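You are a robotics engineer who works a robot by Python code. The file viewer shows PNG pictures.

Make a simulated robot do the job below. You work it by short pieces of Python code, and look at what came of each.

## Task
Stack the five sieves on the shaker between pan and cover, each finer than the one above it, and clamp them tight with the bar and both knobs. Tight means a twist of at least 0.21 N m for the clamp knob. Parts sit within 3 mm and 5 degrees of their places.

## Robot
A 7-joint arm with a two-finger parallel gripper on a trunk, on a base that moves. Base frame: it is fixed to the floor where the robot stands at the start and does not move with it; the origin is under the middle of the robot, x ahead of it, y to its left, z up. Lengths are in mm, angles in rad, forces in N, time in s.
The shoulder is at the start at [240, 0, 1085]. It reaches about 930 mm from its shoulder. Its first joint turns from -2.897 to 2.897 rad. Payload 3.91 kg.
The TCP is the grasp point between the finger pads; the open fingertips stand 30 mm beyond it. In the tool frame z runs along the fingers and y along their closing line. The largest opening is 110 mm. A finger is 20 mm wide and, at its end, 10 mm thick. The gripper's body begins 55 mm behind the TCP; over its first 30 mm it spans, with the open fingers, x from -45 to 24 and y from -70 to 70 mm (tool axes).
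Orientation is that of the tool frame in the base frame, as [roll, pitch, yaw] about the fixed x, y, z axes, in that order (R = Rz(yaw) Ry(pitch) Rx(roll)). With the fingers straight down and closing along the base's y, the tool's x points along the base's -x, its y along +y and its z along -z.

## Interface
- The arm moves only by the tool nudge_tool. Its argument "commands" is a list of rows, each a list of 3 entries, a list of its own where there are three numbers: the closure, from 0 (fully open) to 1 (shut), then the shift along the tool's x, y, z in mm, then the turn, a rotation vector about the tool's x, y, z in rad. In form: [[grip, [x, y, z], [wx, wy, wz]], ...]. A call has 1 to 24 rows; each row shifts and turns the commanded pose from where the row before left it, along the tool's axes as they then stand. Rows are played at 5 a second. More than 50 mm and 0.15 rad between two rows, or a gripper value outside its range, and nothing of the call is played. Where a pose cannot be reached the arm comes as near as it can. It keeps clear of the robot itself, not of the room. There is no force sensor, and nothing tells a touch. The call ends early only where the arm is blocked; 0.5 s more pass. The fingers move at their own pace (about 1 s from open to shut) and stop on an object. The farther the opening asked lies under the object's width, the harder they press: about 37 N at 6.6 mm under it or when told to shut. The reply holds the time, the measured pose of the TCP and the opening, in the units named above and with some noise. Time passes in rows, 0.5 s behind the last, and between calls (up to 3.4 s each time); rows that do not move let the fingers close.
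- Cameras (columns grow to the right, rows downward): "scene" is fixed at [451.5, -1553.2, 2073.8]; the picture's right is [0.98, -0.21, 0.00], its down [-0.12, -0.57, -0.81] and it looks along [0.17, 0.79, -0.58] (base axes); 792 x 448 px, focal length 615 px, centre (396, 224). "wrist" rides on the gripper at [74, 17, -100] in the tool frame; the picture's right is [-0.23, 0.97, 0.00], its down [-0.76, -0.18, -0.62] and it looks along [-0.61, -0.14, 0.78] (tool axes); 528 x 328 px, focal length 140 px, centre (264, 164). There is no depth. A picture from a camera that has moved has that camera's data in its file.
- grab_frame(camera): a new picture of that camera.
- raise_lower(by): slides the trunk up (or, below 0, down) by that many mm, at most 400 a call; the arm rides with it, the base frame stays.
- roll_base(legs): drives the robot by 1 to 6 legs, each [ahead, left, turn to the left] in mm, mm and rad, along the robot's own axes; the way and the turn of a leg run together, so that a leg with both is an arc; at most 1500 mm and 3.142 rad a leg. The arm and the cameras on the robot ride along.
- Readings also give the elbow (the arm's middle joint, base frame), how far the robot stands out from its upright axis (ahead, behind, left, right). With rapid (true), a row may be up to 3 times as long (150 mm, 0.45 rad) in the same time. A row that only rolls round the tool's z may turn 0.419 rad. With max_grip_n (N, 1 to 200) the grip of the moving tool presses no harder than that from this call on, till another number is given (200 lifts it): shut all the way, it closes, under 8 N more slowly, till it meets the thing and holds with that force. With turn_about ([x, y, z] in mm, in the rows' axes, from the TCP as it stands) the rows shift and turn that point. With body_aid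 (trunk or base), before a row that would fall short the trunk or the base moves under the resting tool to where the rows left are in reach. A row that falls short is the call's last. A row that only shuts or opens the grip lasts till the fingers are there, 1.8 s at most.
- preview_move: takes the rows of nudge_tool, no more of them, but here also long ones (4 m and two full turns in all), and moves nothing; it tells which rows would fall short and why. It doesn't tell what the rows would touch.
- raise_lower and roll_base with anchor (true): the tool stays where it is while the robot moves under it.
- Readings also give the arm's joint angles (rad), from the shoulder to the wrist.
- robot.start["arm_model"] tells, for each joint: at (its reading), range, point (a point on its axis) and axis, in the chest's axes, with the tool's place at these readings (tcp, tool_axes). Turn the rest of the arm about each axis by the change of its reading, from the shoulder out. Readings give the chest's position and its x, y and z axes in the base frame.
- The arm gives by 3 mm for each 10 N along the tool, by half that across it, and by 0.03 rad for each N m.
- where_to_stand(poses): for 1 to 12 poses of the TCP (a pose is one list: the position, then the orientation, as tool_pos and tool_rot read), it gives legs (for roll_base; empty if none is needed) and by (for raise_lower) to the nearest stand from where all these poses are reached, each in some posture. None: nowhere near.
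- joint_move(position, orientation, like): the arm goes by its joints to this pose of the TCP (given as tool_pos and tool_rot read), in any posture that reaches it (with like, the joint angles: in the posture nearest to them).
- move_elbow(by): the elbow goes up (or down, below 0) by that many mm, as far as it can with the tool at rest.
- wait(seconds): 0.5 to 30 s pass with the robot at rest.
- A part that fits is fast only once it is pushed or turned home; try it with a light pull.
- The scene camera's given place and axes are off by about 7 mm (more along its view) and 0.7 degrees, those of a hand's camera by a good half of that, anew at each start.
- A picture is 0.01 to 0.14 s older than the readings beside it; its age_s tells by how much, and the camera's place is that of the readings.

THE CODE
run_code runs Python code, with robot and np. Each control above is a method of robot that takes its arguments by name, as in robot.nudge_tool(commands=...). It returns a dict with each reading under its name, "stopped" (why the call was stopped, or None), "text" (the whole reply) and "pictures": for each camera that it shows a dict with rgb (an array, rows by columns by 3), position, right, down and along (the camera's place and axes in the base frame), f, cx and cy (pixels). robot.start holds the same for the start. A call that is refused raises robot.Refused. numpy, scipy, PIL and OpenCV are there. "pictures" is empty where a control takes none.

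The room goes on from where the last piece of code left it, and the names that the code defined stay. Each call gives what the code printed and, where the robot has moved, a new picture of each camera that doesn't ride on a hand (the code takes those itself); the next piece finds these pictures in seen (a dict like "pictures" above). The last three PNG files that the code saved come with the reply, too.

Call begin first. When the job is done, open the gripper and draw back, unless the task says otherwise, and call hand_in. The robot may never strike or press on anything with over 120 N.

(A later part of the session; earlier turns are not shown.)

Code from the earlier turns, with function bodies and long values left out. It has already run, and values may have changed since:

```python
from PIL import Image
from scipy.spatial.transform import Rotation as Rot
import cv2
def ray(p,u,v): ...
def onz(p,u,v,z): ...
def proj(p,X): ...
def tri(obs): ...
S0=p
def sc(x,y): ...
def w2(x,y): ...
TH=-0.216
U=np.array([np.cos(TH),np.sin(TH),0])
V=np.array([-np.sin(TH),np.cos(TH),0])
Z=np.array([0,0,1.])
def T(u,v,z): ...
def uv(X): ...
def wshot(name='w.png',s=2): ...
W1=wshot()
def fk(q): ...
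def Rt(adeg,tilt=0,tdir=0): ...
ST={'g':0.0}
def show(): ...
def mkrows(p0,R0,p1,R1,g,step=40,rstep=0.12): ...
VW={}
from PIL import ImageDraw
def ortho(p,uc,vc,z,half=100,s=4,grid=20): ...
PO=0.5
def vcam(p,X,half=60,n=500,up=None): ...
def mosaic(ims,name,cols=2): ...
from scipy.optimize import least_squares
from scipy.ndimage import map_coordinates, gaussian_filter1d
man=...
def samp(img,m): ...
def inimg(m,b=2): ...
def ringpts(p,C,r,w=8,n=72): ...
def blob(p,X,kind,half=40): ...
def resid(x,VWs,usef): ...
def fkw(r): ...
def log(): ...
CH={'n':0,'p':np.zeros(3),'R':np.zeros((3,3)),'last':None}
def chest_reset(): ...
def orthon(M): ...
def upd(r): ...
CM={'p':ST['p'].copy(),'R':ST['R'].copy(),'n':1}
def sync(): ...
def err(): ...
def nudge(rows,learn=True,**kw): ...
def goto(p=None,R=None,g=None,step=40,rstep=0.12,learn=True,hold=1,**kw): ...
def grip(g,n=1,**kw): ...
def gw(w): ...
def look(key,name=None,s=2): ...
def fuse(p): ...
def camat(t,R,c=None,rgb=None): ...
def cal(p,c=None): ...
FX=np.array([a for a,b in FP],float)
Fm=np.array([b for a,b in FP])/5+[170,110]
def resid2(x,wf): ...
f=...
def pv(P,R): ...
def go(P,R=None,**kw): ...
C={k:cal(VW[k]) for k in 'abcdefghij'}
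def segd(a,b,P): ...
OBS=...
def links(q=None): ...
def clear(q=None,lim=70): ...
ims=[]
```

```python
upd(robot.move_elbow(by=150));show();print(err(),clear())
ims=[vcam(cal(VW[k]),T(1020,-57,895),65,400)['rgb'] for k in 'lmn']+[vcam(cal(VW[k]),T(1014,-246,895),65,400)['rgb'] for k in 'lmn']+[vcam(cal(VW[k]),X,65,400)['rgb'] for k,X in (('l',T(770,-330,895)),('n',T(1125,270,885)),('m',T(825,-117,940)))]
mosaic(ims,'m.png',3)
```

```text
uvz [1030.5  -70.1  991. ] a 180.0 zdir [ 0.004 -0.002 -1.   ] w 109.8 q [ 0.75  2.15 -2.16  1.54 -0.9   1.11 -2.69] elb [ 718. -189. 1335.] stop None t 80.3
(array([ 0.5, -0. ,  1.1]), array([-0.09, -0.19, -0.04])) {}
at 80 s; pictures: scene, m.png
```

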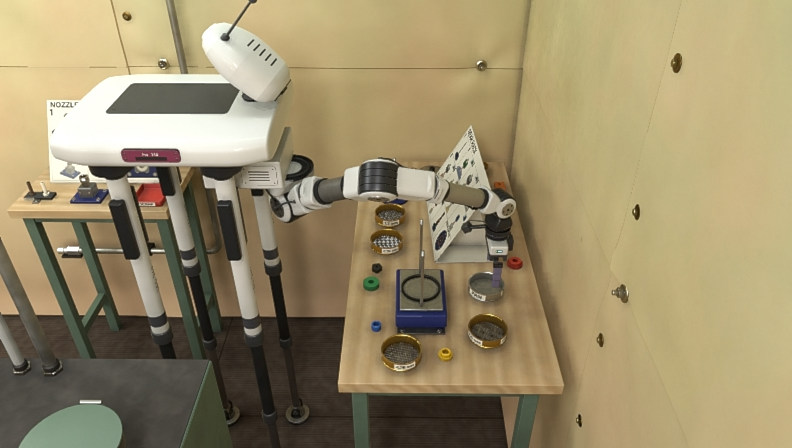

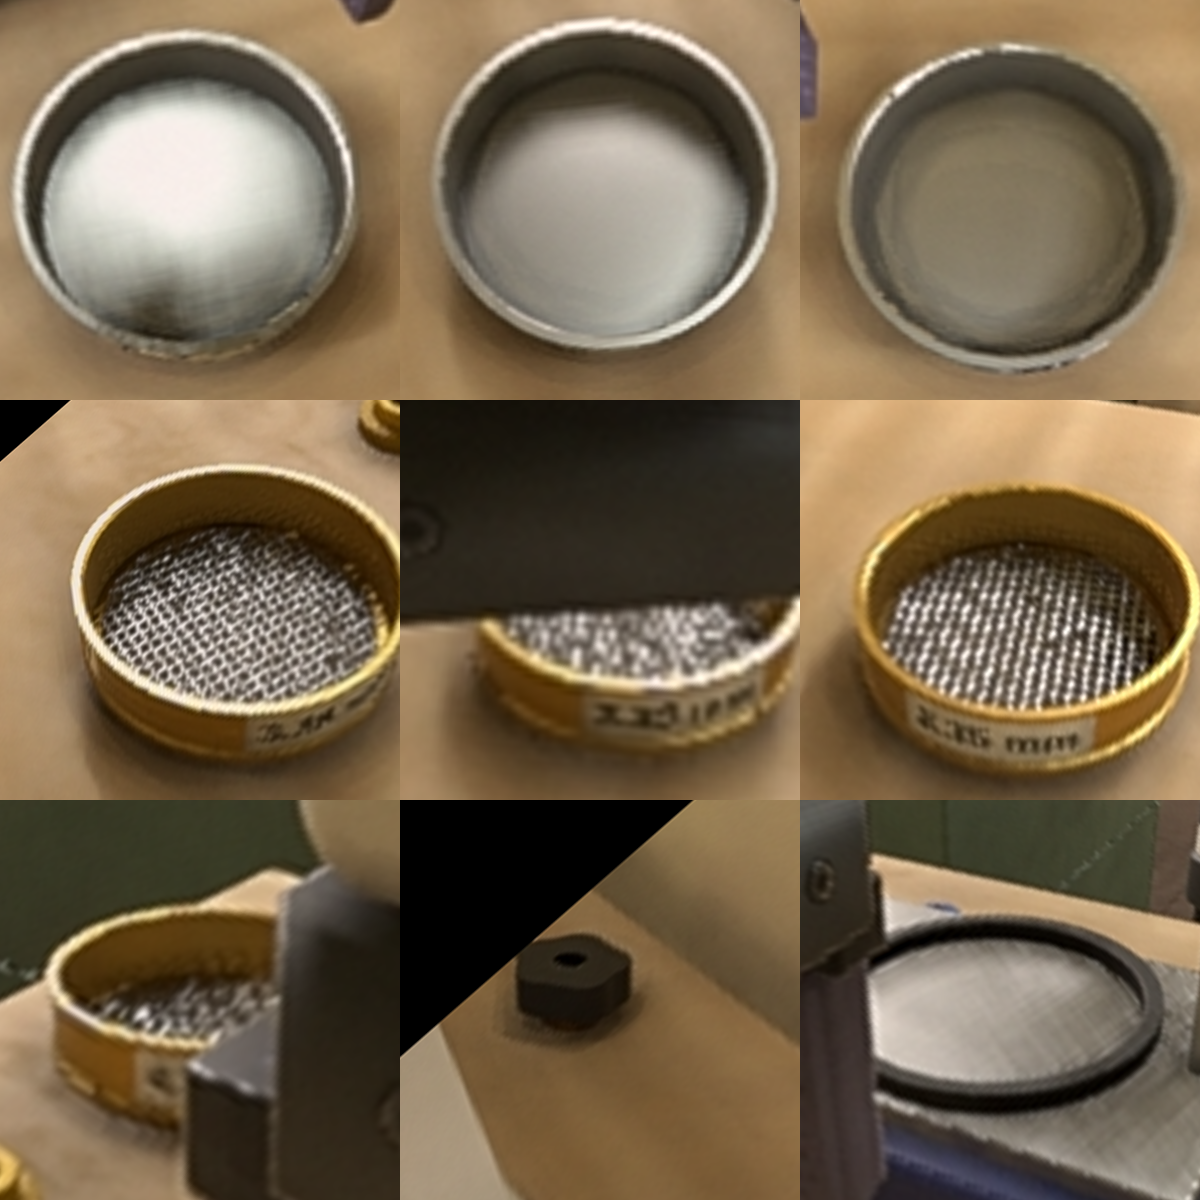

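```python
from scipy.optimize import minimize
from scipy.ndimage import gaussian_filter, spline_filter
def prep(p,sig):
    im=np.sqrt(p['rgb'].astype(float))*16
    return [spline_filter(gaussian_filter(im[...,c],sig) if sig else im[...,c],3) for c in range(3)]
def smp(pre,m): return np.stack([map_coordinates(c,[m[...,1]-PO,m[...,0]-PO],order=3,prefilter=False,mode='nearest') for c in pre],-1)
def circ(Cc,R,n=90,nrm=None):
    a=np.linspace(0,2*np.pi,n,endpoint=False)
    e1,e2=U,V
    if nrm is not None:
        nrm=nrm/np.linalg.norm(nrm);e1=U-nrm*(U@nrm);e1/=np.linalg.norm(e1);e2=np.cross(nrm,e1)
    rad=np.outer(np.cos(a),e1)+np.outer(np.sin(a),e2);tan=np.outer(-np.sin(a),e1)+np.outer(np.cos(a),e2)
    return Cc+R*rad,tan
def gmask(w):
    M=np.zeros((328,528),np.uint8)
    cv2.fillPoly(M,[np.array([(80,328),(132,248),(150,205),(375,172),(400,186),(405,222),(490,328)],np.int32)],1)
    c=camat(np.zeros(3),np.eye(3))
    for s in(-1,1):
        pts=np.array([[x,s*(w/2+y),z] for x in(-11,11) for y,z in((-1,32),(11,32),(16,8),(20,-55),(-1,-55))])
        cv2.fillPoly(M,[cv2.convexHull(proj(c,pts).astype(np.int32))],1)
    return cv2.dilate(M,np.ones((3,3),np.uint8))>0
def vis(m,M):
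    ok=inimg(m,2);i=np.clip(m[...,1].astype(int),0,327);j=np.clip(m[...,0].astype(int),0,527)
    return ok&~M[i,j]
def edgescore(p,pre,M,Cc,R,r,nrm=None,sides=(-1,1),ok0=None,cap=25):
    X,tn=circ(Cc,R,90,nrm);d=X-p['position'];nn=np.cross(d,tn);nn/=np.linalg.norm(nn,axis=1)[:,None]
    tot=0
    for s in sides:
        m=proj(p,X+s*r*nn);e=proj(p,X+(s*r+0.1)*nn)-m;t=proj(p,X+s*r*nn+0.1*tn)-m
        nv=np.stack([-t[:,1],t[:,0]],1);nv/=np.linalg.norm(nv,axis=1)[:,None]
        g=np.linalg.norm(smp(pre,m+0.4*nv)-smp(pre,m-0.4*nv),axis=1)/0.8
        ok=vis(m,M) if ok0 is None else ok0
        tot+=(np.tanh(g/cap/2)*ok).sum()
    return tot
def fitrim(keys,C0,R0=52.,r0=1.8,free='uvzRr',sigs=(1.5,0.7,0.3),c=None,verbose=True):
    ps=[cal(VW[k],c) for k in keys];Ms=[gmask(VW[k].get('w',110)) for k in keys]
    x=np.r_[uv(C0),R0,r0,0,0].astype(float);names='uvzRrab';idx=[names.index(ch) for ch in free]
    for sg in sigs:
        pres=[prep(p,sg) for p in ps]
        ii=[i for i in idx if not(sg>0.8 and i==4)]
        def f(y):
            z=x.copy();z[ii]=y
            return -sum(edgescore(p,pr,M,T(*z[:3]),z[3],z[4],T(z[5]/52,z[6]/52,1)) for p,pr,M in zip(ps,pres,Ms))
        sim=np.vstack([x[ii]]+[x[ii]+np.eye(len(ii))[j]*(0.3 if ii[j]==4 else 1.2*max(sg,.5)) for j in range(len(ii))])
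        o=minimize(f,x[ii],method='Nelder-Mead',options={'initial_simplex':sim,'xatol':0.03,'fatol':0.02,'maxfev':400});x[ii]=o.x
    if verbose: print(keys,x.round(2),round(-o.fun/len(keys),1))
    return x
def over(p,X,half,circles=(),pts=(),n=400,up=None):
    q=vcam(p,X,half,n,up);im=Image.fromarray(q['rgb']);d=ImageDraw.Draw(im)
    for cc in circles:
        m=proj(q,circ(cc[0],cc[1],48,cc[2] if len(cc)>2 else None)[0])
        for x,y in m: d.ellipse([x-1,y-1,x+1,y+1],fill=(255,0,0))
    for P in pts:
        x,y=proj(q,P);d.line([x-4,y,x+4,y],fill=(0,255,255));d.line([x,y-4,x,y+4],fill=(0,255,255))
    return im
xp=fitrim('klmn',T(1020,-57,905))
xd=fitrim('bdklne',T(1008,-243,908))
mosaic([over(cal(VW[k]),T(*xp[:3]),65,[(T(*xp[:3]),xp[3])]) for k in 'lmn']+[over(cal(VW[k]),T(*xd[:3]),65,[(T(*xd[:3]),xd[3])]) for k in 'kln'],'m.png',3)
```

```text
klmn [1018.81  -59.06  908.57   50.44   -0.      0.      0.  ] 132.6
bdklne [1002.14 -238.88  909.33   49.09    0.      0.      0.  ] 135.4
at 80 s; pictures: m.png
```

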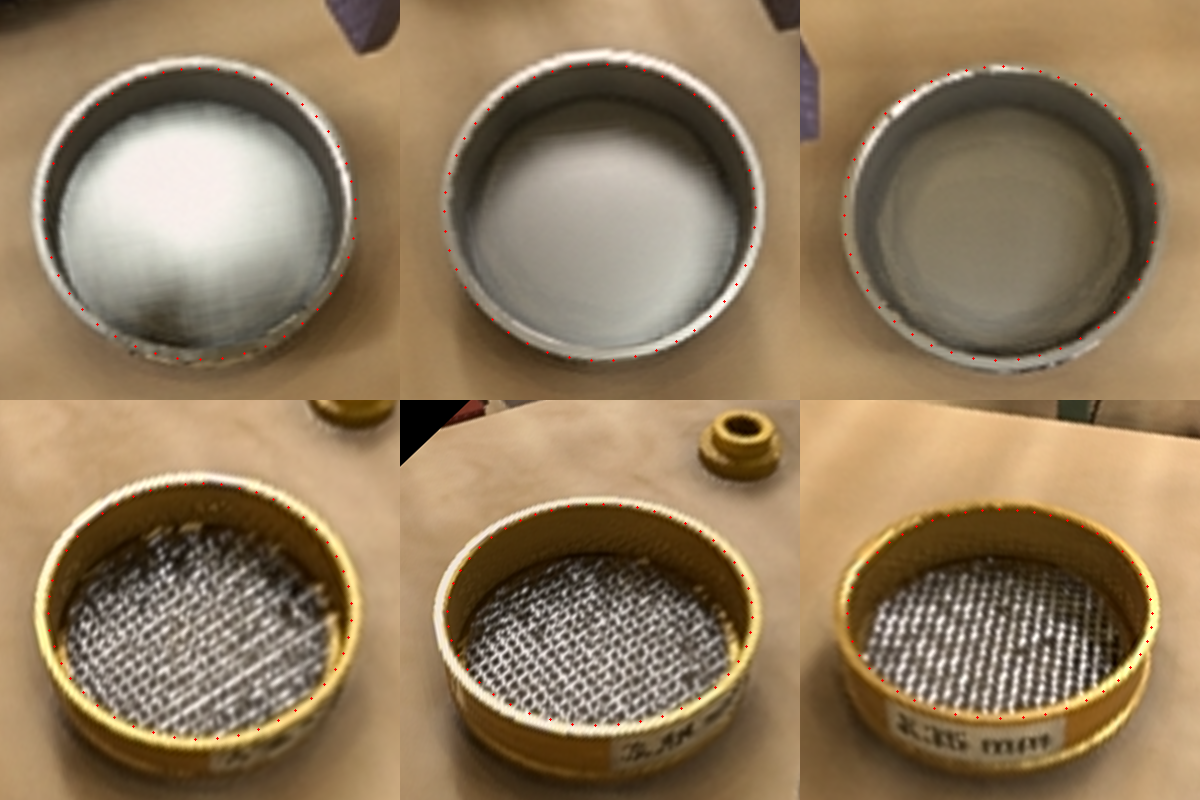

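```python
def ridge(p,Cc,R,nrm=None,w=4.5,n=72,M=None,r=1.7,pre=None):
    # per angle: offset of the bead (bright band) across its silhouette
    X,tn=circ(Cc,R,n,nrm);d=X-p['position'];nn=np.cross(d,tn);nn/=np.linalg.norm(nn,axis=1)[:,None]
    ss=np.arange(-w-4,w+4.01,0.1);m=proj(p,X[:,None]+ss[None,:,None]*nn[:,None])
    I=smp(pre or prep(p,0),m);ok=vis(m,gmask(110) if M is None else M).all(1)
    G=np.linalg.norm(np.gradient(I,axis=1),axis=2)*10;L=I.mean(2)
    k=int(r*10);K=int((r+1.5)*10);js=np.arange(40,len(ss)-40)
    scr=np.sqrt(G[:,js-k]*G[:,js+k])+0.35*(L[:,js]-0.5*(L[:,js-K]+L[:,js+K]))
    j=js[np.argmax(scr,1)];return m[np.arange(n),j][ok&(j>41)&(j<len(ss)-42)]
def cdist(p,m,Cc,R,nrm=None):
    d=p['along']+np.outer((m[:,0]-p['cx'])/p['f'],p['right'])+np.outer((m[:,1]-p['cy'])/p['f'],p['down']);d/=np.linalg.norm(d,axis=1)[:,None]
    nr=Z if nrm is None else nrm/np.linalg.norm(nrm)
    X=p['position']+d*(((Cc-p['position'])@nr)/(d@nr))[:,None];e=X-Cc;rr=np.linalg.norm(e,axis=1);e/=rr[:,None]
    nn=np.cross(d,np.cross(nr,e));nn/=np.linalg.norm(nn,axis=1)[:,None]
    return (rr-R)*np.abs((nn*e).sum(1))
RR={}
def fitrim(keys,C0,R0=50.7,free='uvzR',tag=None,ws=(5,3,2),verbose=True,cams=None):
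    ps=cams or [cal(VW[k]) for k in keys];Ms=[gmask(VW[k].get('w',110)) for k in keys];pres=[prep(p,0) for p in ps]
    x=np.r_[uv(C0),R0,0,0].astype(float);ii=['uvzRab'.index(ch) for ch in free]
    for w in ws:
        ms=[ridge(p,T(*x[:3]),x[3],T(x[4],x[5],1),w,M=M,pre=pr) for p,M,pr in zip(ps,Ms,pres)]
        def f(y):
            z=x.copy();z[ii]=y
            return np.concatenate([cdist(p,m,T(*z[:3]),z[3],T(z[4],z[5],1)) for p,m in zip(ps,ms) if len(m)])
        o=least_squares(f,x[ii],loss='cauchy',f_scale=0.5,x_scale='jac');x[ii]=o.x
    if tag: RR[tag]=dict(zip(keys,ms))
    if verbose: print(keys,x.round(3),'n',len(o.fun),'mad',np.median(np.abs(o.fun)).round(2))
    return x
xp=fitrim('klmn',T(1019,-58,909),tag='pan')
xd=fitrim('bdkln',T(1002,-239,909),tag='sD')
for k in 'klmn': fitrim(k,T(*xp[:3]),xp[3],'uvR')
for k in 'bdkln': fitrim(k,T(*xd[:3]),xd[3],'uvR')
def resid3(x):
    c=np.r_[x[:6],0];out=[resid(x,VW,0)]
    F=FX+np.c_[np.sign(FX[:,0])*x[17],np.sign(FX[:,1])*x[18],np.full(len(FX),x[19])]
    out+=[2*(proj(camat(np.zeros(3),np.eye(3),c),F)-Fm).ravel(),x[17:20]*1.0]
    for t,i in(('pan',20),('sD',23)):
        for k,m in RR[t].items(): out.append(0.4*cdist(cal(VW[k],c),m,x[i:i+3],x[26]))
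    return np.concatenate(out)
f3=least_squares(resid3,np.r_[f.x,0,0,0,T(*xp[:3]),T(*xd[:3]),50.7],loss='soft_l1',f_scale=.5,x_scale='jac');x=f3.x
print(x[:3],np.degrees(x[3:6]),'ring',uv(x[7:10]),x[10],'g',uv(x[11:14]),uv(x[14:17]),'fing',x[17:20],'pan',uv(x[20:23]),'sD',uv(x[23:26]),x[26])
CAL=np.r_[x[:6],0]
xp=fitrim('klmn',x[20:23],tag='pan');xd=fitrim('bdkln',x[23:26],tag='sD')
for k in 'klmn': fitrim(k,T(*xp[:3]),xp[3],'uvR')
mosaic([over(cal(VW[k]),T(*xp[:3]),65,[(T(*xp[:3]),xp[3])]) for k in 'lmn']+[over(cal(VW[k]),T(*xd[:3]),65,[(T(*xd[:3]),xd[3])]) for k in 'kln'],'m.png',3)
```

```text
klmn [1017.192  -60.508  910.778   50.378    0.       0.   ] n 288 mad 0.21
bdkln [1002.658 -239.437  909.523   50.769    0.       0.   ] n 324 mad 0.41
k [1016.894  -60.442  910.778   50.572    0.       0.   ] n 72 mad 0.25
l [1017.295  -60.373  910.778   50.39     0.       0.   ] n 72 mad 0.19
m [1017.271  -60.462  910.778   50.436    0.       0.   ] n 72 mad 0.11
n [1017.011  -60.659  910.778   50.094    0.       0.   ] n 72 mad 0.29
b [1001.635 -238.313  909.523   49.985    0.       0.   ] n 49 mad 0.41
d [1001.824 -238.238  909.523   50.509    0.       0.   ] n 69 mad 0.39
k [1002.64  -239.689  909.523   51.004    0.       0.   ] n 72 mad 0.13
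l [1002.879 -239.378  909.523   50.78     0.       0.   ] n 72 mad 0.13
n [1003.389 -240.942  909.523   50.497    0.       0.   ] n 72 mad 0.3
[ 4.359  1.957 -1.106] [-0.004  0.103 -0.116] ring [ 825.319 -116.82   941.09 ] 52.03269590161218 g [681.514 -39.648 889.262] [ 703.119 -216.116  891.356] fing [-0.551  1.032 -0.443] pan [1017.289  -60.49   911.339] sD [1001.766 -240.374  911.307] 50.8886772930063
klmn [1017.288  -60.428  911.416   50.932    0.       0.   ] n 288 mad 0.2
bdkln [1001.823 -240.27   911.426   50.902    0.       0.   ] n 334 mad 0.38
k [1017.205  -60.508  911.416   51.011    0.       0.   ] n 72 mad 0.25
l [1017.211  -60.391  911.416   50.949    0.       0.   ] n 72 mad 0.19
m [1017.41   -60.395  911.416   51.017    0.       0.   ] n 72 mad 0.11
n [1017.105  -60.446  911.416   50.635    0.       0.   ] n 72 mad 0.21
at 80 s; pictures: m.png
```

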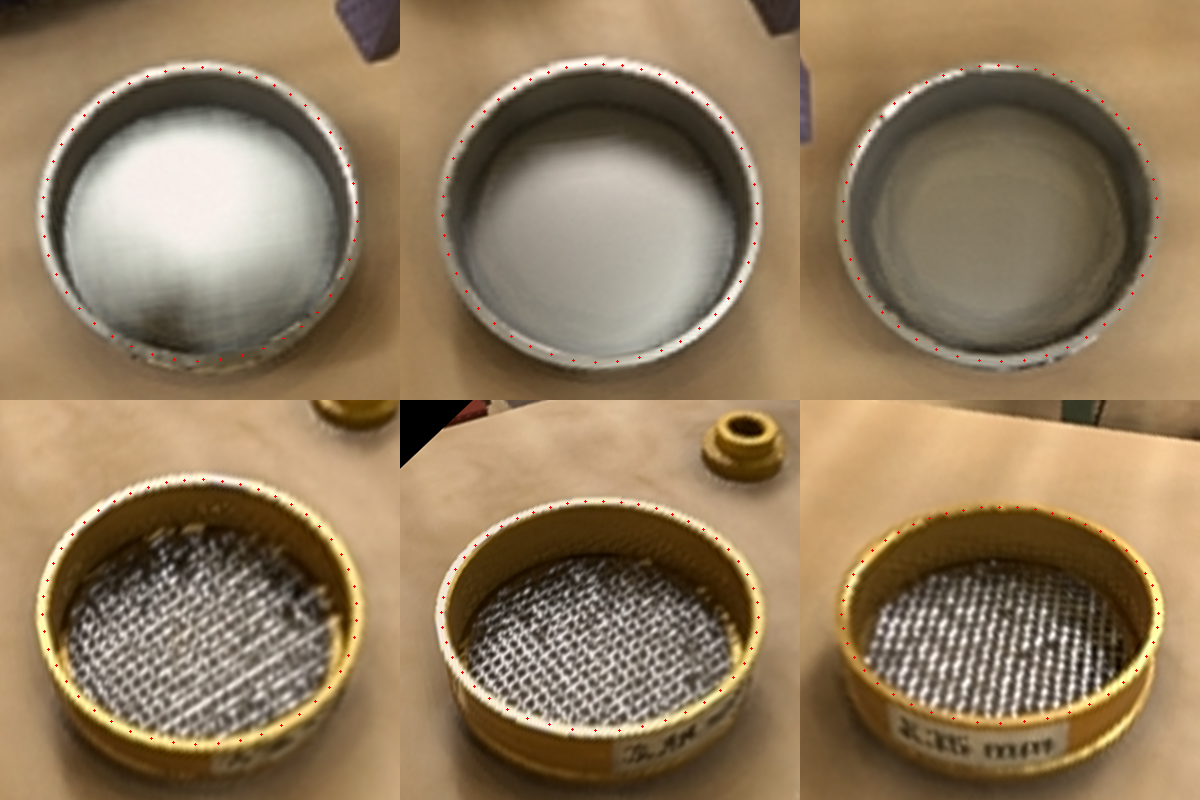

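```python
def elbow(by=200):
    upd(robot.move_elbow(by=by))
go(T(1030,-90,1030),Rt(170));
go(T(1040,-130,1030),Rt(150));elbow();show();print(clear())
go(T(1045,-135,955),Rt(150));show();print(clear(),err());look('o')
elbow();go(T(1040,-200,965),Rt(140));show();print(clear(),err());look('p')
mosaic([vcam(cal(VW[k]),T(1002,-240,897),60,600)['rgb'] for k in 'op']+[ortho(cal(VW[k]),1002,-240,888,60,5) for k in 'op'],'m.png')
```

```text
uvz [1039.6 -129.7 1030.9] a 149.9 zdir [ 0.004 -0.001 -1.   ] w 109.8 q [ 0.83  2.16 -2.12  1.43 -0.87  1.21 -2.31] elb [ 699. -205. 1341.] stop None t 83.0
{}
uvz [1044.5 -133.2  953.1] a 149.9 zdir [ 0.002 -0.002 -1.   ] w 109.8 q [ 0.87  1.91 -1.99  1.43 -1.16  1.24 -2.21] elb [ 717. -239. 1262.] stop None t 83.8
{'fore1-rod1': 55} (array([-0.4,  1.5, -1.6]), array([-0.1 , -0.1 , -0.04]))
uvz [1042.9 -199.6  964.3] a 140.1 zdir [ 0.001  0.001 -1.   ] w 109.8 q [ 0.85  2.05 -2.24  1.34 -0.87  1.13 -2.28] elb [ 707. -227. 1303.] stop None t 85.8
{} (array([ 2.4,  0.4, -0.6]), array([ 0.06, -0.05,  0.05]))
at 86 s; pictures: scene, m.png
```

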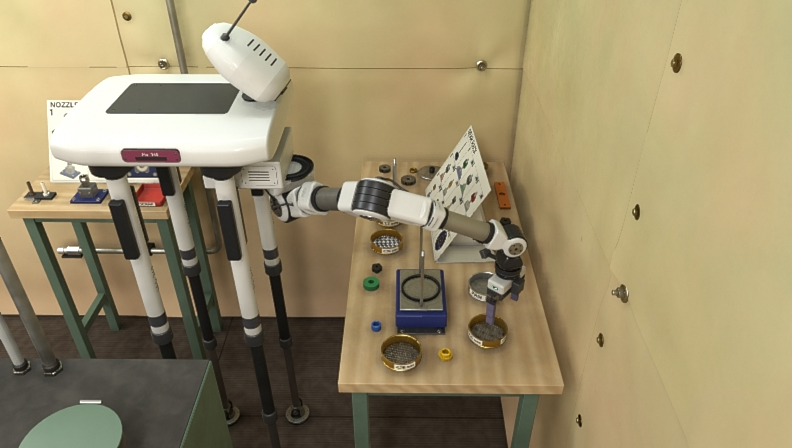

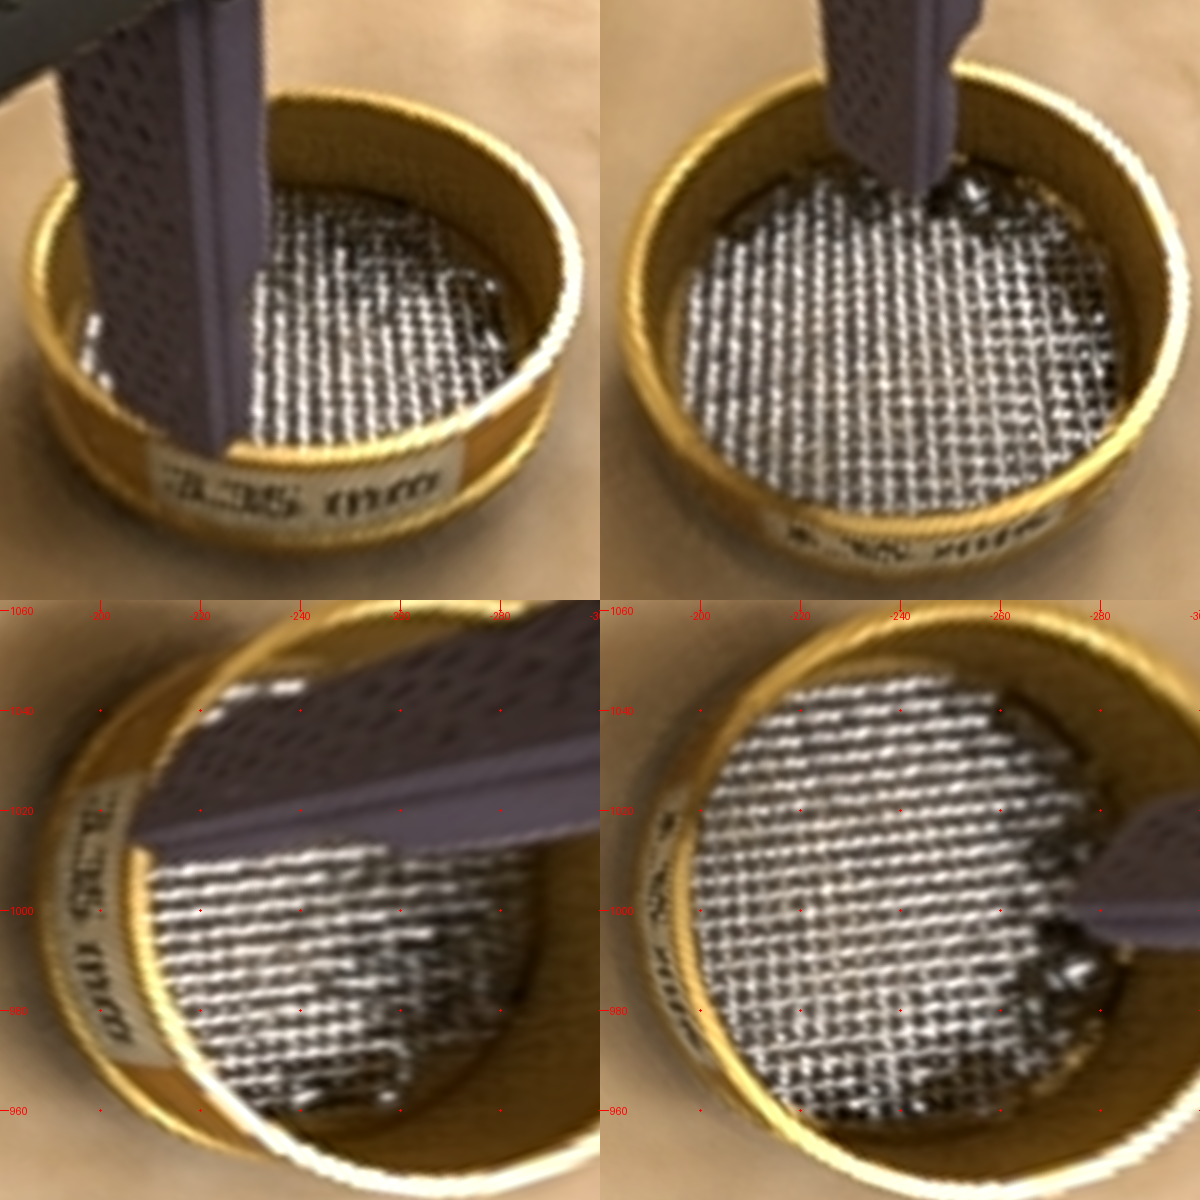

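```python
go(T(1000,-220,1180),Rt(90));show()
go(T(800,-390,1180),Rt(0));show()
go(T(790,-400,1050),Rt(-60));elbow();show();print(clear())
go(T(790,-395,965),Rt(-60));show();print(clear(),err());look('q')
go(T(790,-330,965),Rt(-60));show();print(clear(),err());look('r')
xc=fitrim('qr',T(775,-325,911.4),50.9,'uvz')
mosaic([vcam(cal(VW[k]),T(xc[0],xc[1],897),60,600)['rgb'] for k in 'qr']+[ortho(cal(VW[k]),xc[0],xc[1],888,60,5) for k in 'qr'],'m.png')
```

```text
uvz [ 998.9 -220.3 1181.9] a 90.1 zdir [ 0.003 -0.001 -1.   ] w 109.8 q [ 1.1   2.03 -1.54  1.28 -1.13  1.72 -1.35] elb [ 648. -269. 1316.] stop None t 88.0
uvz [ 800.5 -390.1 1181.7] a -0.1 zdir [ 0.004 -0.001 -1.   ] w 109.8 q [ 1.72  1.95 -1.34  1.56 -1.19  1.78 -0.07] elb [ 456. -331. 1298.] stop None t 91.2
uvz [ 789.8 -399.  1049.4] a -59.6 zdir [-0.001  0.001 -1.   ] w 109.8 q [ 1.78  1.92 -1.62  1.72 -1.23  1.48  0.96] elb [ 433. -335. 1279.] stop None t 94.0
{}
uvz [ 790.8 -394.8  966.2] a -59.7 zdir [-0.002  0.001 -1.   ] w 109.8 q [ 1.76  1.82 -1.74  1.77 -1.35  1.36  1.01] elb [ 437. -348. 1240.] stop None t 95.1
{} (array([0.7, 0.2, 1.1]), array([0.04, 0.08, 0.29]))
uvz [ 790.6 -331.   963.8] a -60.1 zdir [ 0.  0. -1.] w 109.8 q [ 1.76  1.85 -1.73  1.95 -1.36  1.32  1.19] elb [ 440. -345. 1251.] stop None t 95.9
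{} (array([ 0.5, -0.9, -1. ]), array([ 0.02, -0.02, -0.09]))
qr [ 771.317 -320.503  911.099   50.9      0.       0.   ] n 96 mad 0.37
at 96 s; pictures: scene, m.png
```

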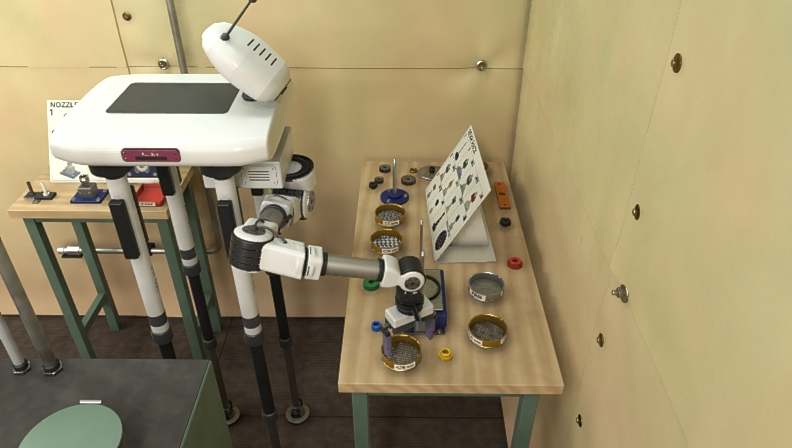

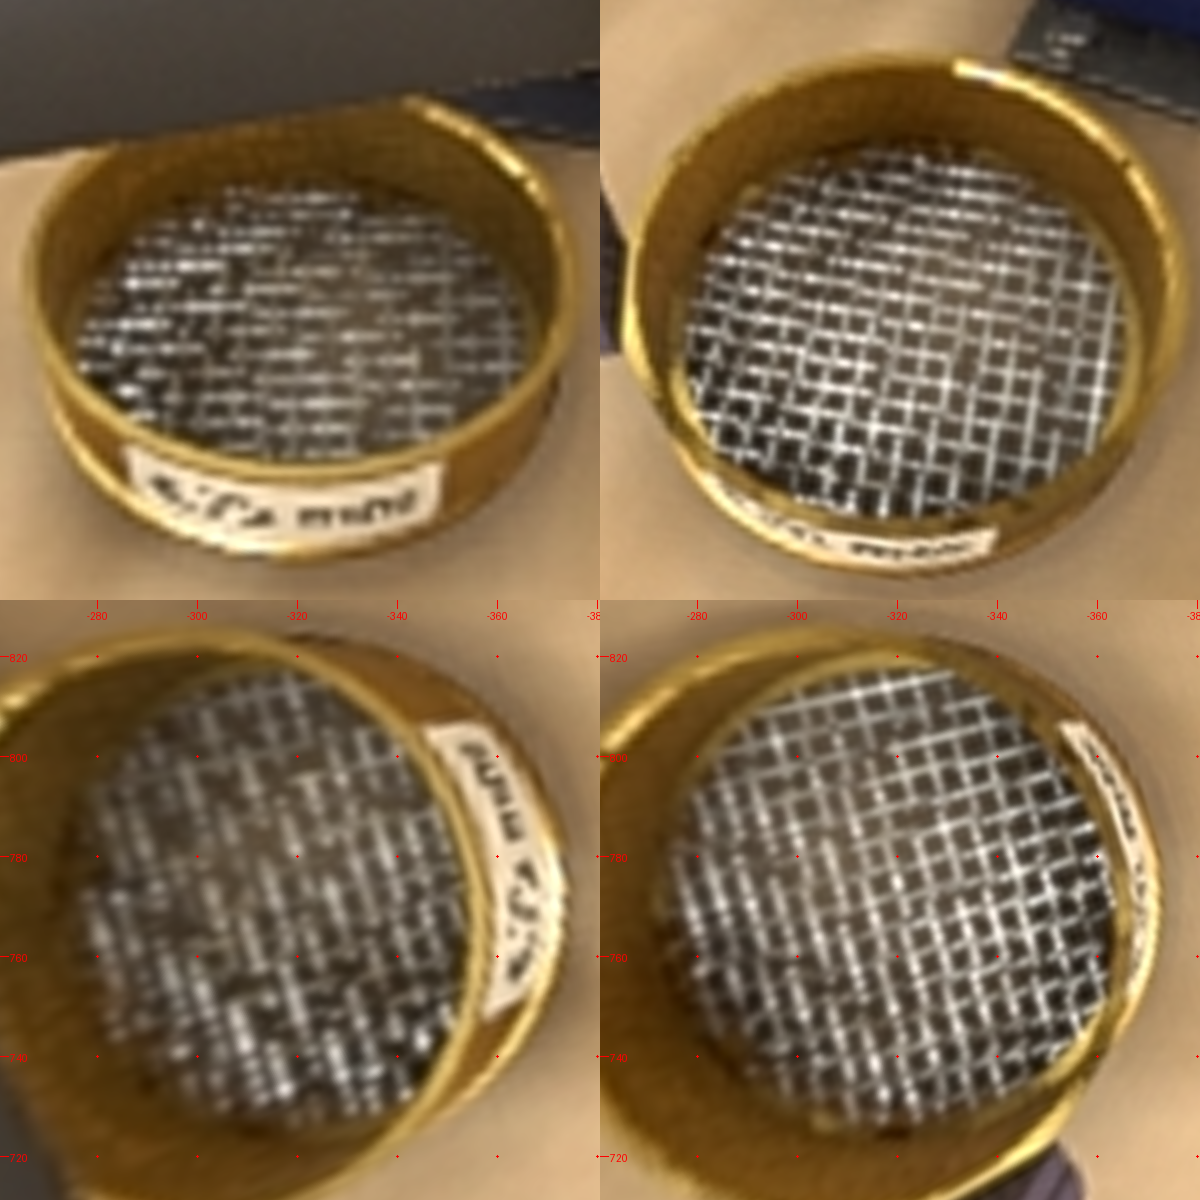

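```python
go(T(790,-330,1190),Rt(-30));go(T(820,-100,1220),Rt(60));show()
def pose(P,R): return [float(a) for a in P]+[float(a) for a in Rot.from_matrix(R).as_euler('xyz')]
def stand(ps):
    r=robot.where_to_stand(poses=ps);x,y,h=ST['r']['robot x, y, heading']
    if r.get('legs') is None: return r['text']
    for a,l,t in r['legs']:
        n=50
        for i in range(n):
            hh=h+t*(i+.5)/n;x+=(a*np.cos(hh)-l*np.sin(hh))/n;y+=(a*np.sin(hh)+l*np.cos(hh))/n
        h+=t
    return uv([x,y,0]).round(0),round(np.degrees(h-TH)),r['legs'],r['by']
for P in (T(1135,465,910),T(1049,630,920),T(1125,270,910),T(1200,465,910),T(1250,200,950),T(1300,100,950),T(1350,100,950)):
    print(uv(P),stand([pose(P,Rt(90))]))
```

```text
uvz [ 819.5 -100.  1218.7] a 60.0 zdir [ 0.002 -0.004 -1.   ] w 109.8 q [ 1.38  1.92 -1.03  1.99 -1.01  1.88 -0.26] elb [ 562. -319. 1297.] stop None t 101.1
[1135.  465.  910.] (array([374., 228.,   0.]), 0, [[150.0, 225.0, 0.0]], 0.0)
[1049.  630.  920.] (array([449., 228.,   0.]), 0, [[225.0, 225.0, 0.0]], 0.0)
[1125.  270.  910.] (array([375.,   3.,   0.]), 0, [[150.0, 0.0, 0.0]], 0.0)
[1200.  465.  910.] (array([449., 228.,   0.]), 0, [[225.0, 225.0, 0.0]], 0.0)
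[1250.  200.  950.] (array([450.,  78.,   0.]), 0, [[225.0, 75.0, 0.0]], 0.0)
[1300.  100.  950.] (array([450.,  78.,   0.]), 0, [[225.0, 75.0, 0.0]], 0.0)
[1350.  100.  950.] (array([450.,  78.,   0.]), 0, [[225.0, 75.0, 0.0]], 0.0)
at 101 s; pictures: scene
```

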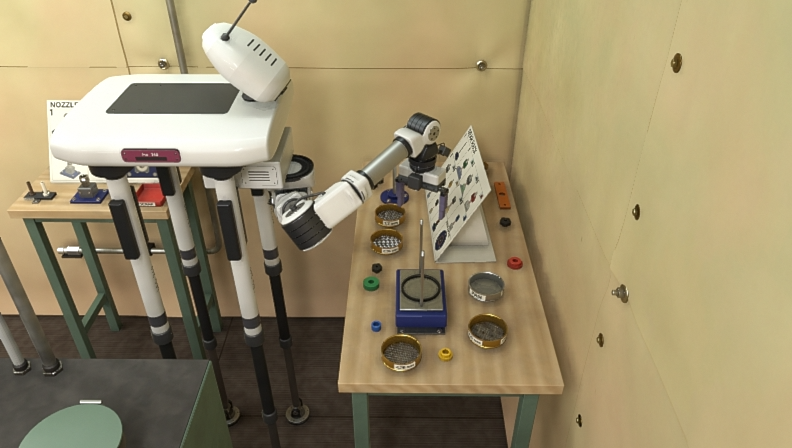

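```python
def sgo(P,R=None,seg=70,rseg=0.7,lim=55,hard=18,**kw):
    R=CM['R'].copy() if R is None else R;P=np.array(P,float)
    t=pv(P,R)
    if 'every row' not in t: print('PREVIEW',t);return False
    p0=CM['p'].copy();R0=CM['R'].copy();rv=Rot.from_matrix(R0.T@R).as_rotvec()
    n=int(max(1,np.ceil(np.linalg.norm(P-p0)/seg),np.ceil(np.linalg.norm(rv)/rseg)))
    for i in range(1,n+1):
        c={k:v for k,v in clear(lim=lim).items() if k[:4] in('uppe','fore','tube')}
        if c:
            elbow();c=clear(lim=hard)
            if c: print('TOO CLOSE',c);return False
        if not goto(p0+(P-p0)*i/n,R0@Rot.from_rotvec(rv*i/n).as_matrix(),hold=int(i==n),**kw): return False
    return True
sgo(T(760,100,1200),Rt(-40));show()
sgo(T(745,120,1050),Rt(-80));show();print(clear())
sgo(T(745,100,975),Rt(-80));show();print(clear(),err());look('s','w1.png')
sgo(T(740,160,965),Rt(-80));show();print(clear(),err());look('t')
sgo(T(745,250,965),Rt(-80));show();print(clear(),err());look('u')
sgo(T(740,305,965),Rt(-80));show();print(clear(),err());look('v','w2.png')
xb=fitrim('stu',T(723,156,911.4),50.9,'uvz');xa=fitrim('uv',T(732,306,911.4),50.9,'uvz')
mosaic([vcam(cal(VW[k]),T(x[0],x[1],897),60,500)['rgb'] for k,x in (('s',xb),('u',xa))]+[ortho(cal(VW[k]),x[0],x[1],888,50,5) for k,x in (('t',xb),('v',xa))],'m.png')
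```

```text
uvz [ 757.    99.8 1199.8] a -39.9 zdir [ 0.004  0.001 -1.   ] w 109.8 q [ 0.98  2.02 -1.    2.19 -0.88  1.72  2.1 ] elb [ 670. -246. 1327.] stop None t 105.5
uvz [ 747.2  119.6 1048.7] a -79.7 zdir [ 0.    -0.002 -1.   ] w 109.8 q [ 0.9   1.94 -1.36  2.43 -1.17  1.43  2.94] elb [ 704. -237. 1292.] stop None t 108.0
{}
uvz [744.8 101.  974.8] a -80.2 zdir [ 0.    -0.001 -1.   ] w 109.8 q [ 0.92  1.87 -1.58  2.5  -1.4   1.33  2.96] elb [ 709. -246. 1260.] stop None t 109.4
{} (array([-0.2,  0.9, -0.2]), array([-0.06, -0.01, -0.13]))
PREVIEW would fall short: row 1 (row 1: joint 2, 7 at its end (1 is at the shoulder); short by 10.0 mm and 0.0 rad; another posture of the arm reaches the last pose; with body_aid the robot looks for a place from which the rows are in reach)
uvz [744.8 101.  974.8] a -80.2 zdir [ 0.    -0.001 -1.   ] w 109.8 q [ 0.92  1.87 -1.58  2.5  -1.4   1.33  2.96] elb [ 709. -246. 1260.] stop None t 109.4
{} (array([-0.2,  0.9, -0.2]), array([-0.06, -0.01, -0.13]))
PREVIEW would fall short: row 1 (row 1: joint 2, 7 at its end (1 is at the shoulder); short by 85.0 mm and 0.017 rad; another posture of the arm reaches the last pose; with body_aid the robot looks for a place from which the rows are in reach)
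uvz [744.8 101.  974.8] a -80.2 zdir [ 0.    -0.001 -1.   ] w 109.8 q [ 0.92  1.87 -1.58  2.5  -1.4   1.33  2.96] elb [ 709. -246. 1260.] stop None t 109.4
{} (array([-0.2,  0.9, -0.2]), array([-0.06, -0.01, -0.13]))
PREVIEW would fall short: row 1, 2 (row 1: joint 2, 7 at its end (1 is at the shoulder); short by 43.0 mm and 0.0 rad; another posture of the arm reaches the last pose; with body_aid the robot looks for a place from which the rows are in reach)
uvz [744.8 101.  974.8] a -80.2 zdir [ 0.    -0.001 -1.   ] w 109.8 q [ 0.92  1.87 -1.58  2.5  -1.4   1.33  2.96] elb [ 709. -246. 1260.] stop None t 109.4
{} (array([-0.2,  0.9, -0.2]), array([-0.06, -0.01, -0.13]))
stu [722.857 154.994 911.045  50.9     0.      0.   ] n 144 mad 0.23
Traceback (most recent call last):
  File "code26", line 21, in <module>
    xb=fitrim('stu',T(723,156,911.4),50.9,'uvz');xa=fitrim('uv',T(732,306,911.4),50.9,'uvz')
                                                    ~~~~~~^^^^^^^^^^^^^^^^^^^^^^^^^^^^^^^^^^
  File "code22", line 26, in fitrim
    o=least_squares(f,x[ii],loss='cauchy',f_scale=0.5,x_scale='jac');x[ii]=o.x
  File "code22", line 25, in f
    return np.concatenate([cdist(p,m,T(*z[:3]),z[3],T(z[4],z[5],1)) for p,m in zip(ps,ms) if len(m)])
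           ~~~~~~~~~~~~~~^^^^^^^^^^^^^^^^^^^^^^^^^^^^^^^^^^^^^^^^^^^^^^^^^^^^^^^^^^^^^^^^^^^^^^^^^^^^
ValueError: need at least one array to concatenate
at 109 s; pictures: scene, w1.png, w2.png
```

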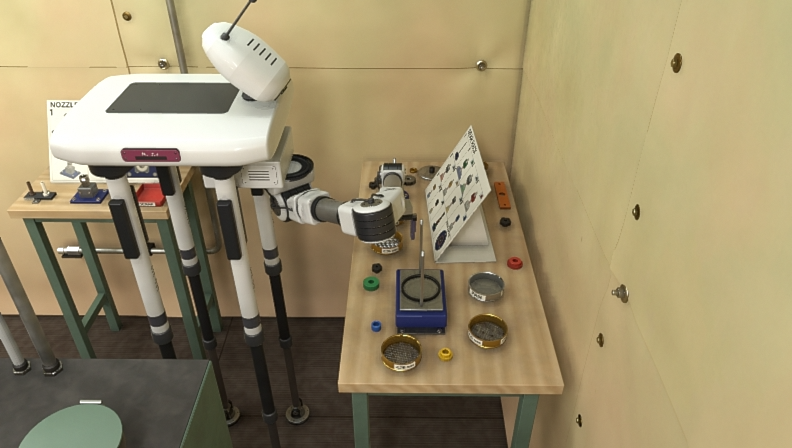

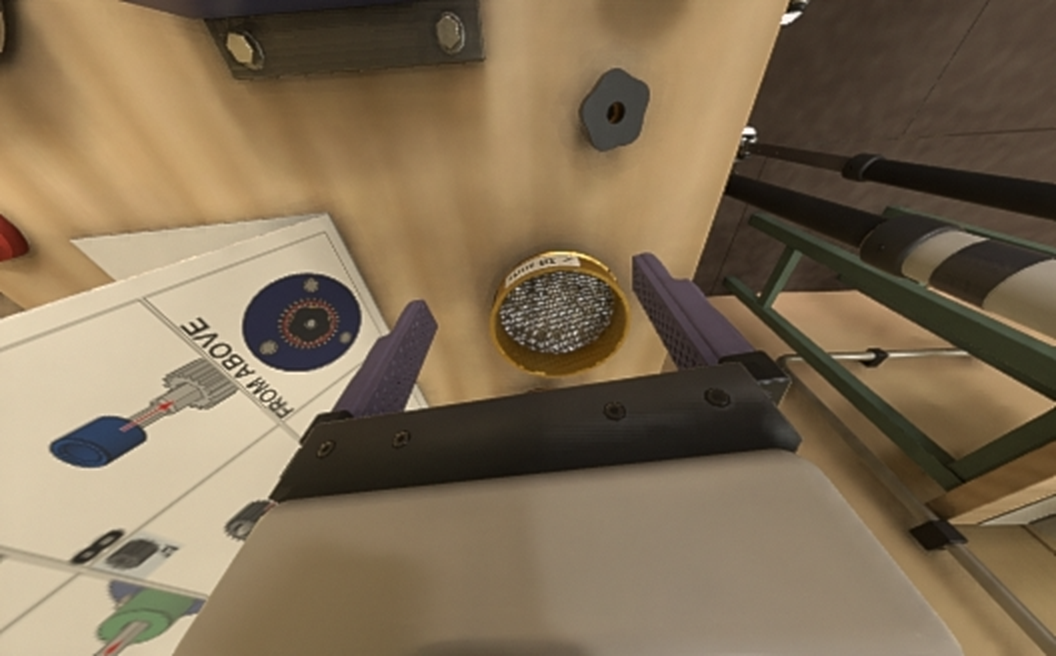

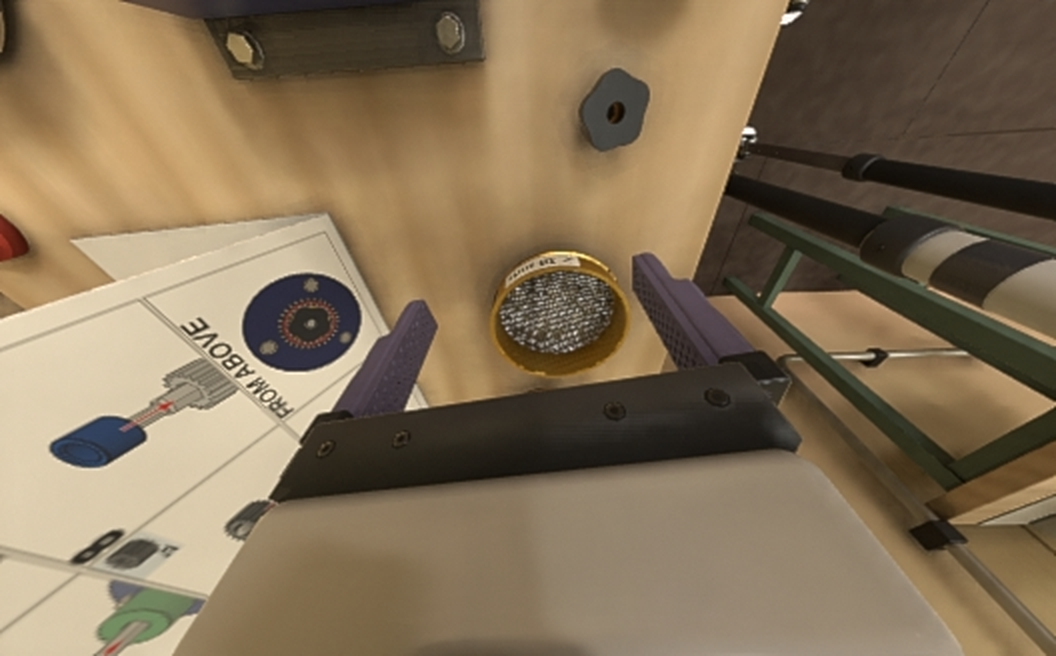

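```python
sgo(T(760,150,1010),Rt(-40));sgo(T(770,150,1000),Rt(60));sgo(T(790,150,970),Rt(180));show();print(clear());look('t')
sgo(T(790,200,960),Rt(180));show();print(clear(),err());look('u','w1.png')
sgo(T(780,300,960),Rt(180));show();print(clear(),err());look('v')
sgo(T(760,380,1000),Rt(180)) if False else None
xb=fitrim('stu',T(723,155,911.4),50.9,'uvz');xa=fitrim('tuv',T(732,306,911.4),50.9,'uvz')
mosaic([vcam(cal(VW[k]),T(x[0],x[1],897),60,500)['rgb'] for k,x in (('s',xb),('v',xb),('t',xa),('u',xa))]+[ortho(cal(VW[k]),x[0],x[1],888,50,5) for k,x in (('t',xb),('v',xa))],'m.png')
```

```text
uvz [788.9 150.  970.4] a 179.9 zdir [ 0.003  0.002 -1.   ] w 109.8 q [ 0.72  1.89 -1.65  2.32 -1.39  1.3  -1.58] elb [ 748. -197. 1264.] stop None t 122.5
{'fore1-rod2': 56}
uvz [789.3 200.2 962.8] a 179.9 zdir [ 0.003  0.002 -1.   ] w 109.8 q [ 0.56  1.88 -1.68  2.24 -1.4   1.29 -1.49] elb [ 782. -152. 1260.] stop None t 123.6
{'fore1-rod2': 58} (array([-0.6,  0.1,  2.4]), array([ 0.11, -0.13, -0.08]))
uvz [779.6 298.7 960.4] a 179.9 zdir [ 0.002 -0.003 -1.   ] w 109.8 q [ 0.25  1.85 -1.72  2.06 -1.39  1.32 -1.37] elb [ 816.  -48. 1249.] stop None t 125.4
{'upper-rod2': 68, 'fore1-rod2': 69} (array([-0.3, -1.1,  0.3]), array([-0.12, -0.09, -0.12]))
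stu [722.681 155.088 911.314  50.9     0.      0.   ] n 166 mad 0.3
tuv [730.122 305.999 912.174  50.9     0.      0.   ] n 162 mad 0.24
at 125 s; pictures: scene, w1.png, m.png
```

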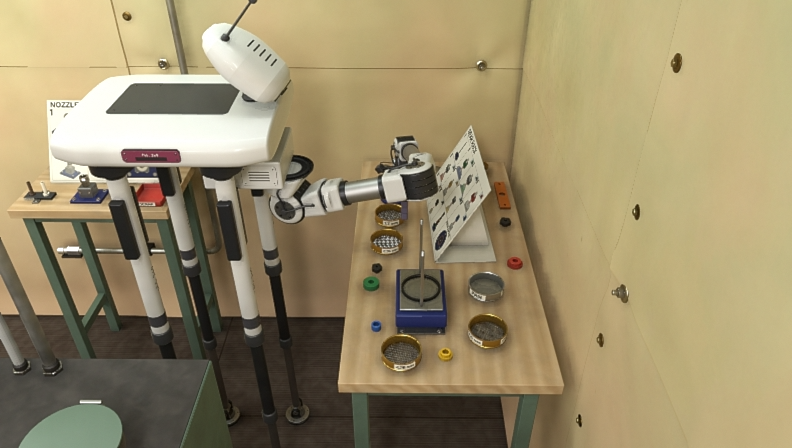

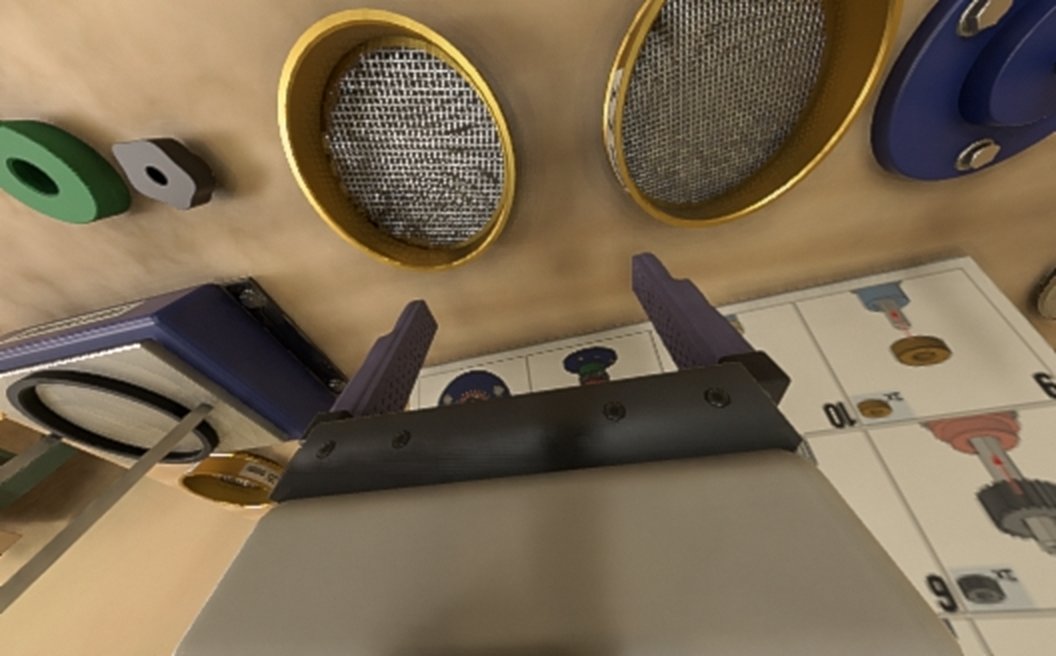

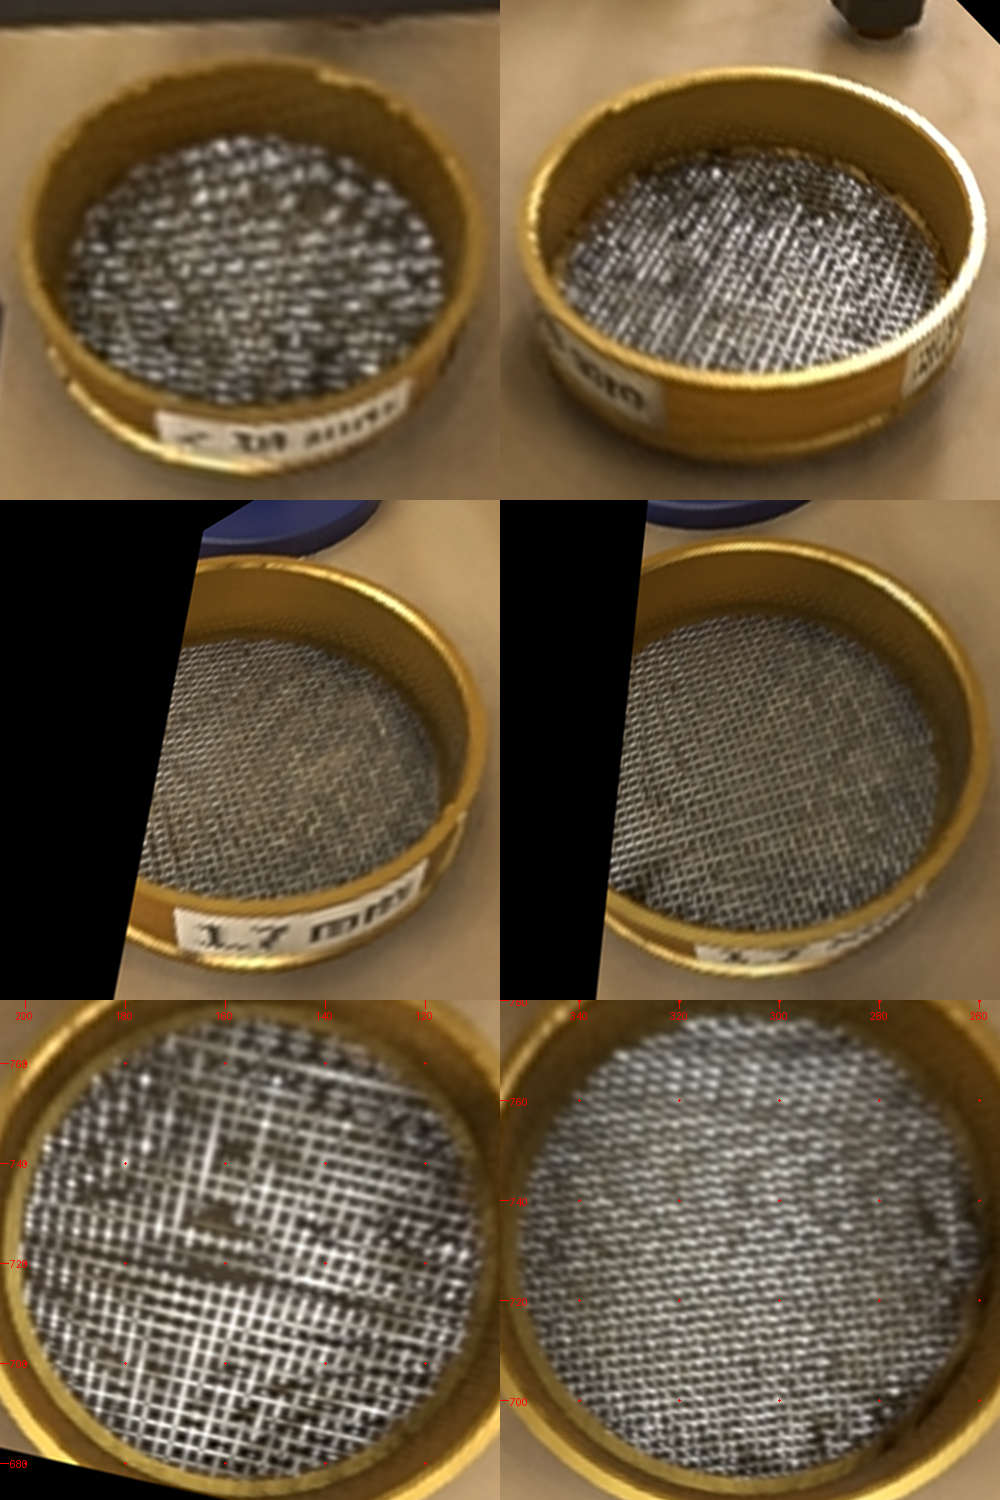

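```python
sgo(T(780,250,1220),Rt(150));show()
def basepos():
    x,y,h=ST['r']['robot x, y, heading'];return uv([x,y,0])[:2],h-TH
def drive(u,v,hd=0.0):
    (u0,v0),h=basepos();du,dv=u-u0,v-v0;legs=[]
    legs.append([float(du*np.cos(h)+dv*np.sin(h)),float(-du*np.sin(h)+dv*np.cos(h)),0.])
    if abs(hd-h)>0.03: legs.append([0,0,float(hd-h)])
    t0=ST['r']['time'];r=robot.roll_base(legs=legs);chest_reset();upd(r);sync()
    print('base',basepos(),r['stopped'],'dt',round(r['time']-t0,1))
drive(280,80);drive(350,190);show()
look('w','w1.png')
```

```text
uvz [ 780.1  251.1 1220.1] a 150.1 zdir [ 0.001 -0.002 -1.   ] w 109.8 q [ 0.41  2.02 -1.14  1.88 -1.    1.8  -0.98] elb [ 774.  -98. 1324.] stop None t 128.7
base (array([282.888,  76.917]), -0.0010000000000000009) None dt 1.5
base (array([348.123, 192.075]), 0.010000000000000009) None dt 1.9
uvz [ 896.8  445.3 1219.7] a 150.6 zdir [ 0.001 -0.003 -1.   ] w 109.8 q [ 0.41  2.02 -1.14  1.88 -1.    1.8  -0.98] elb [ 891.   97. 1324.] stop None t 132.1
at 132 s; pictures: scene, w1.png
```

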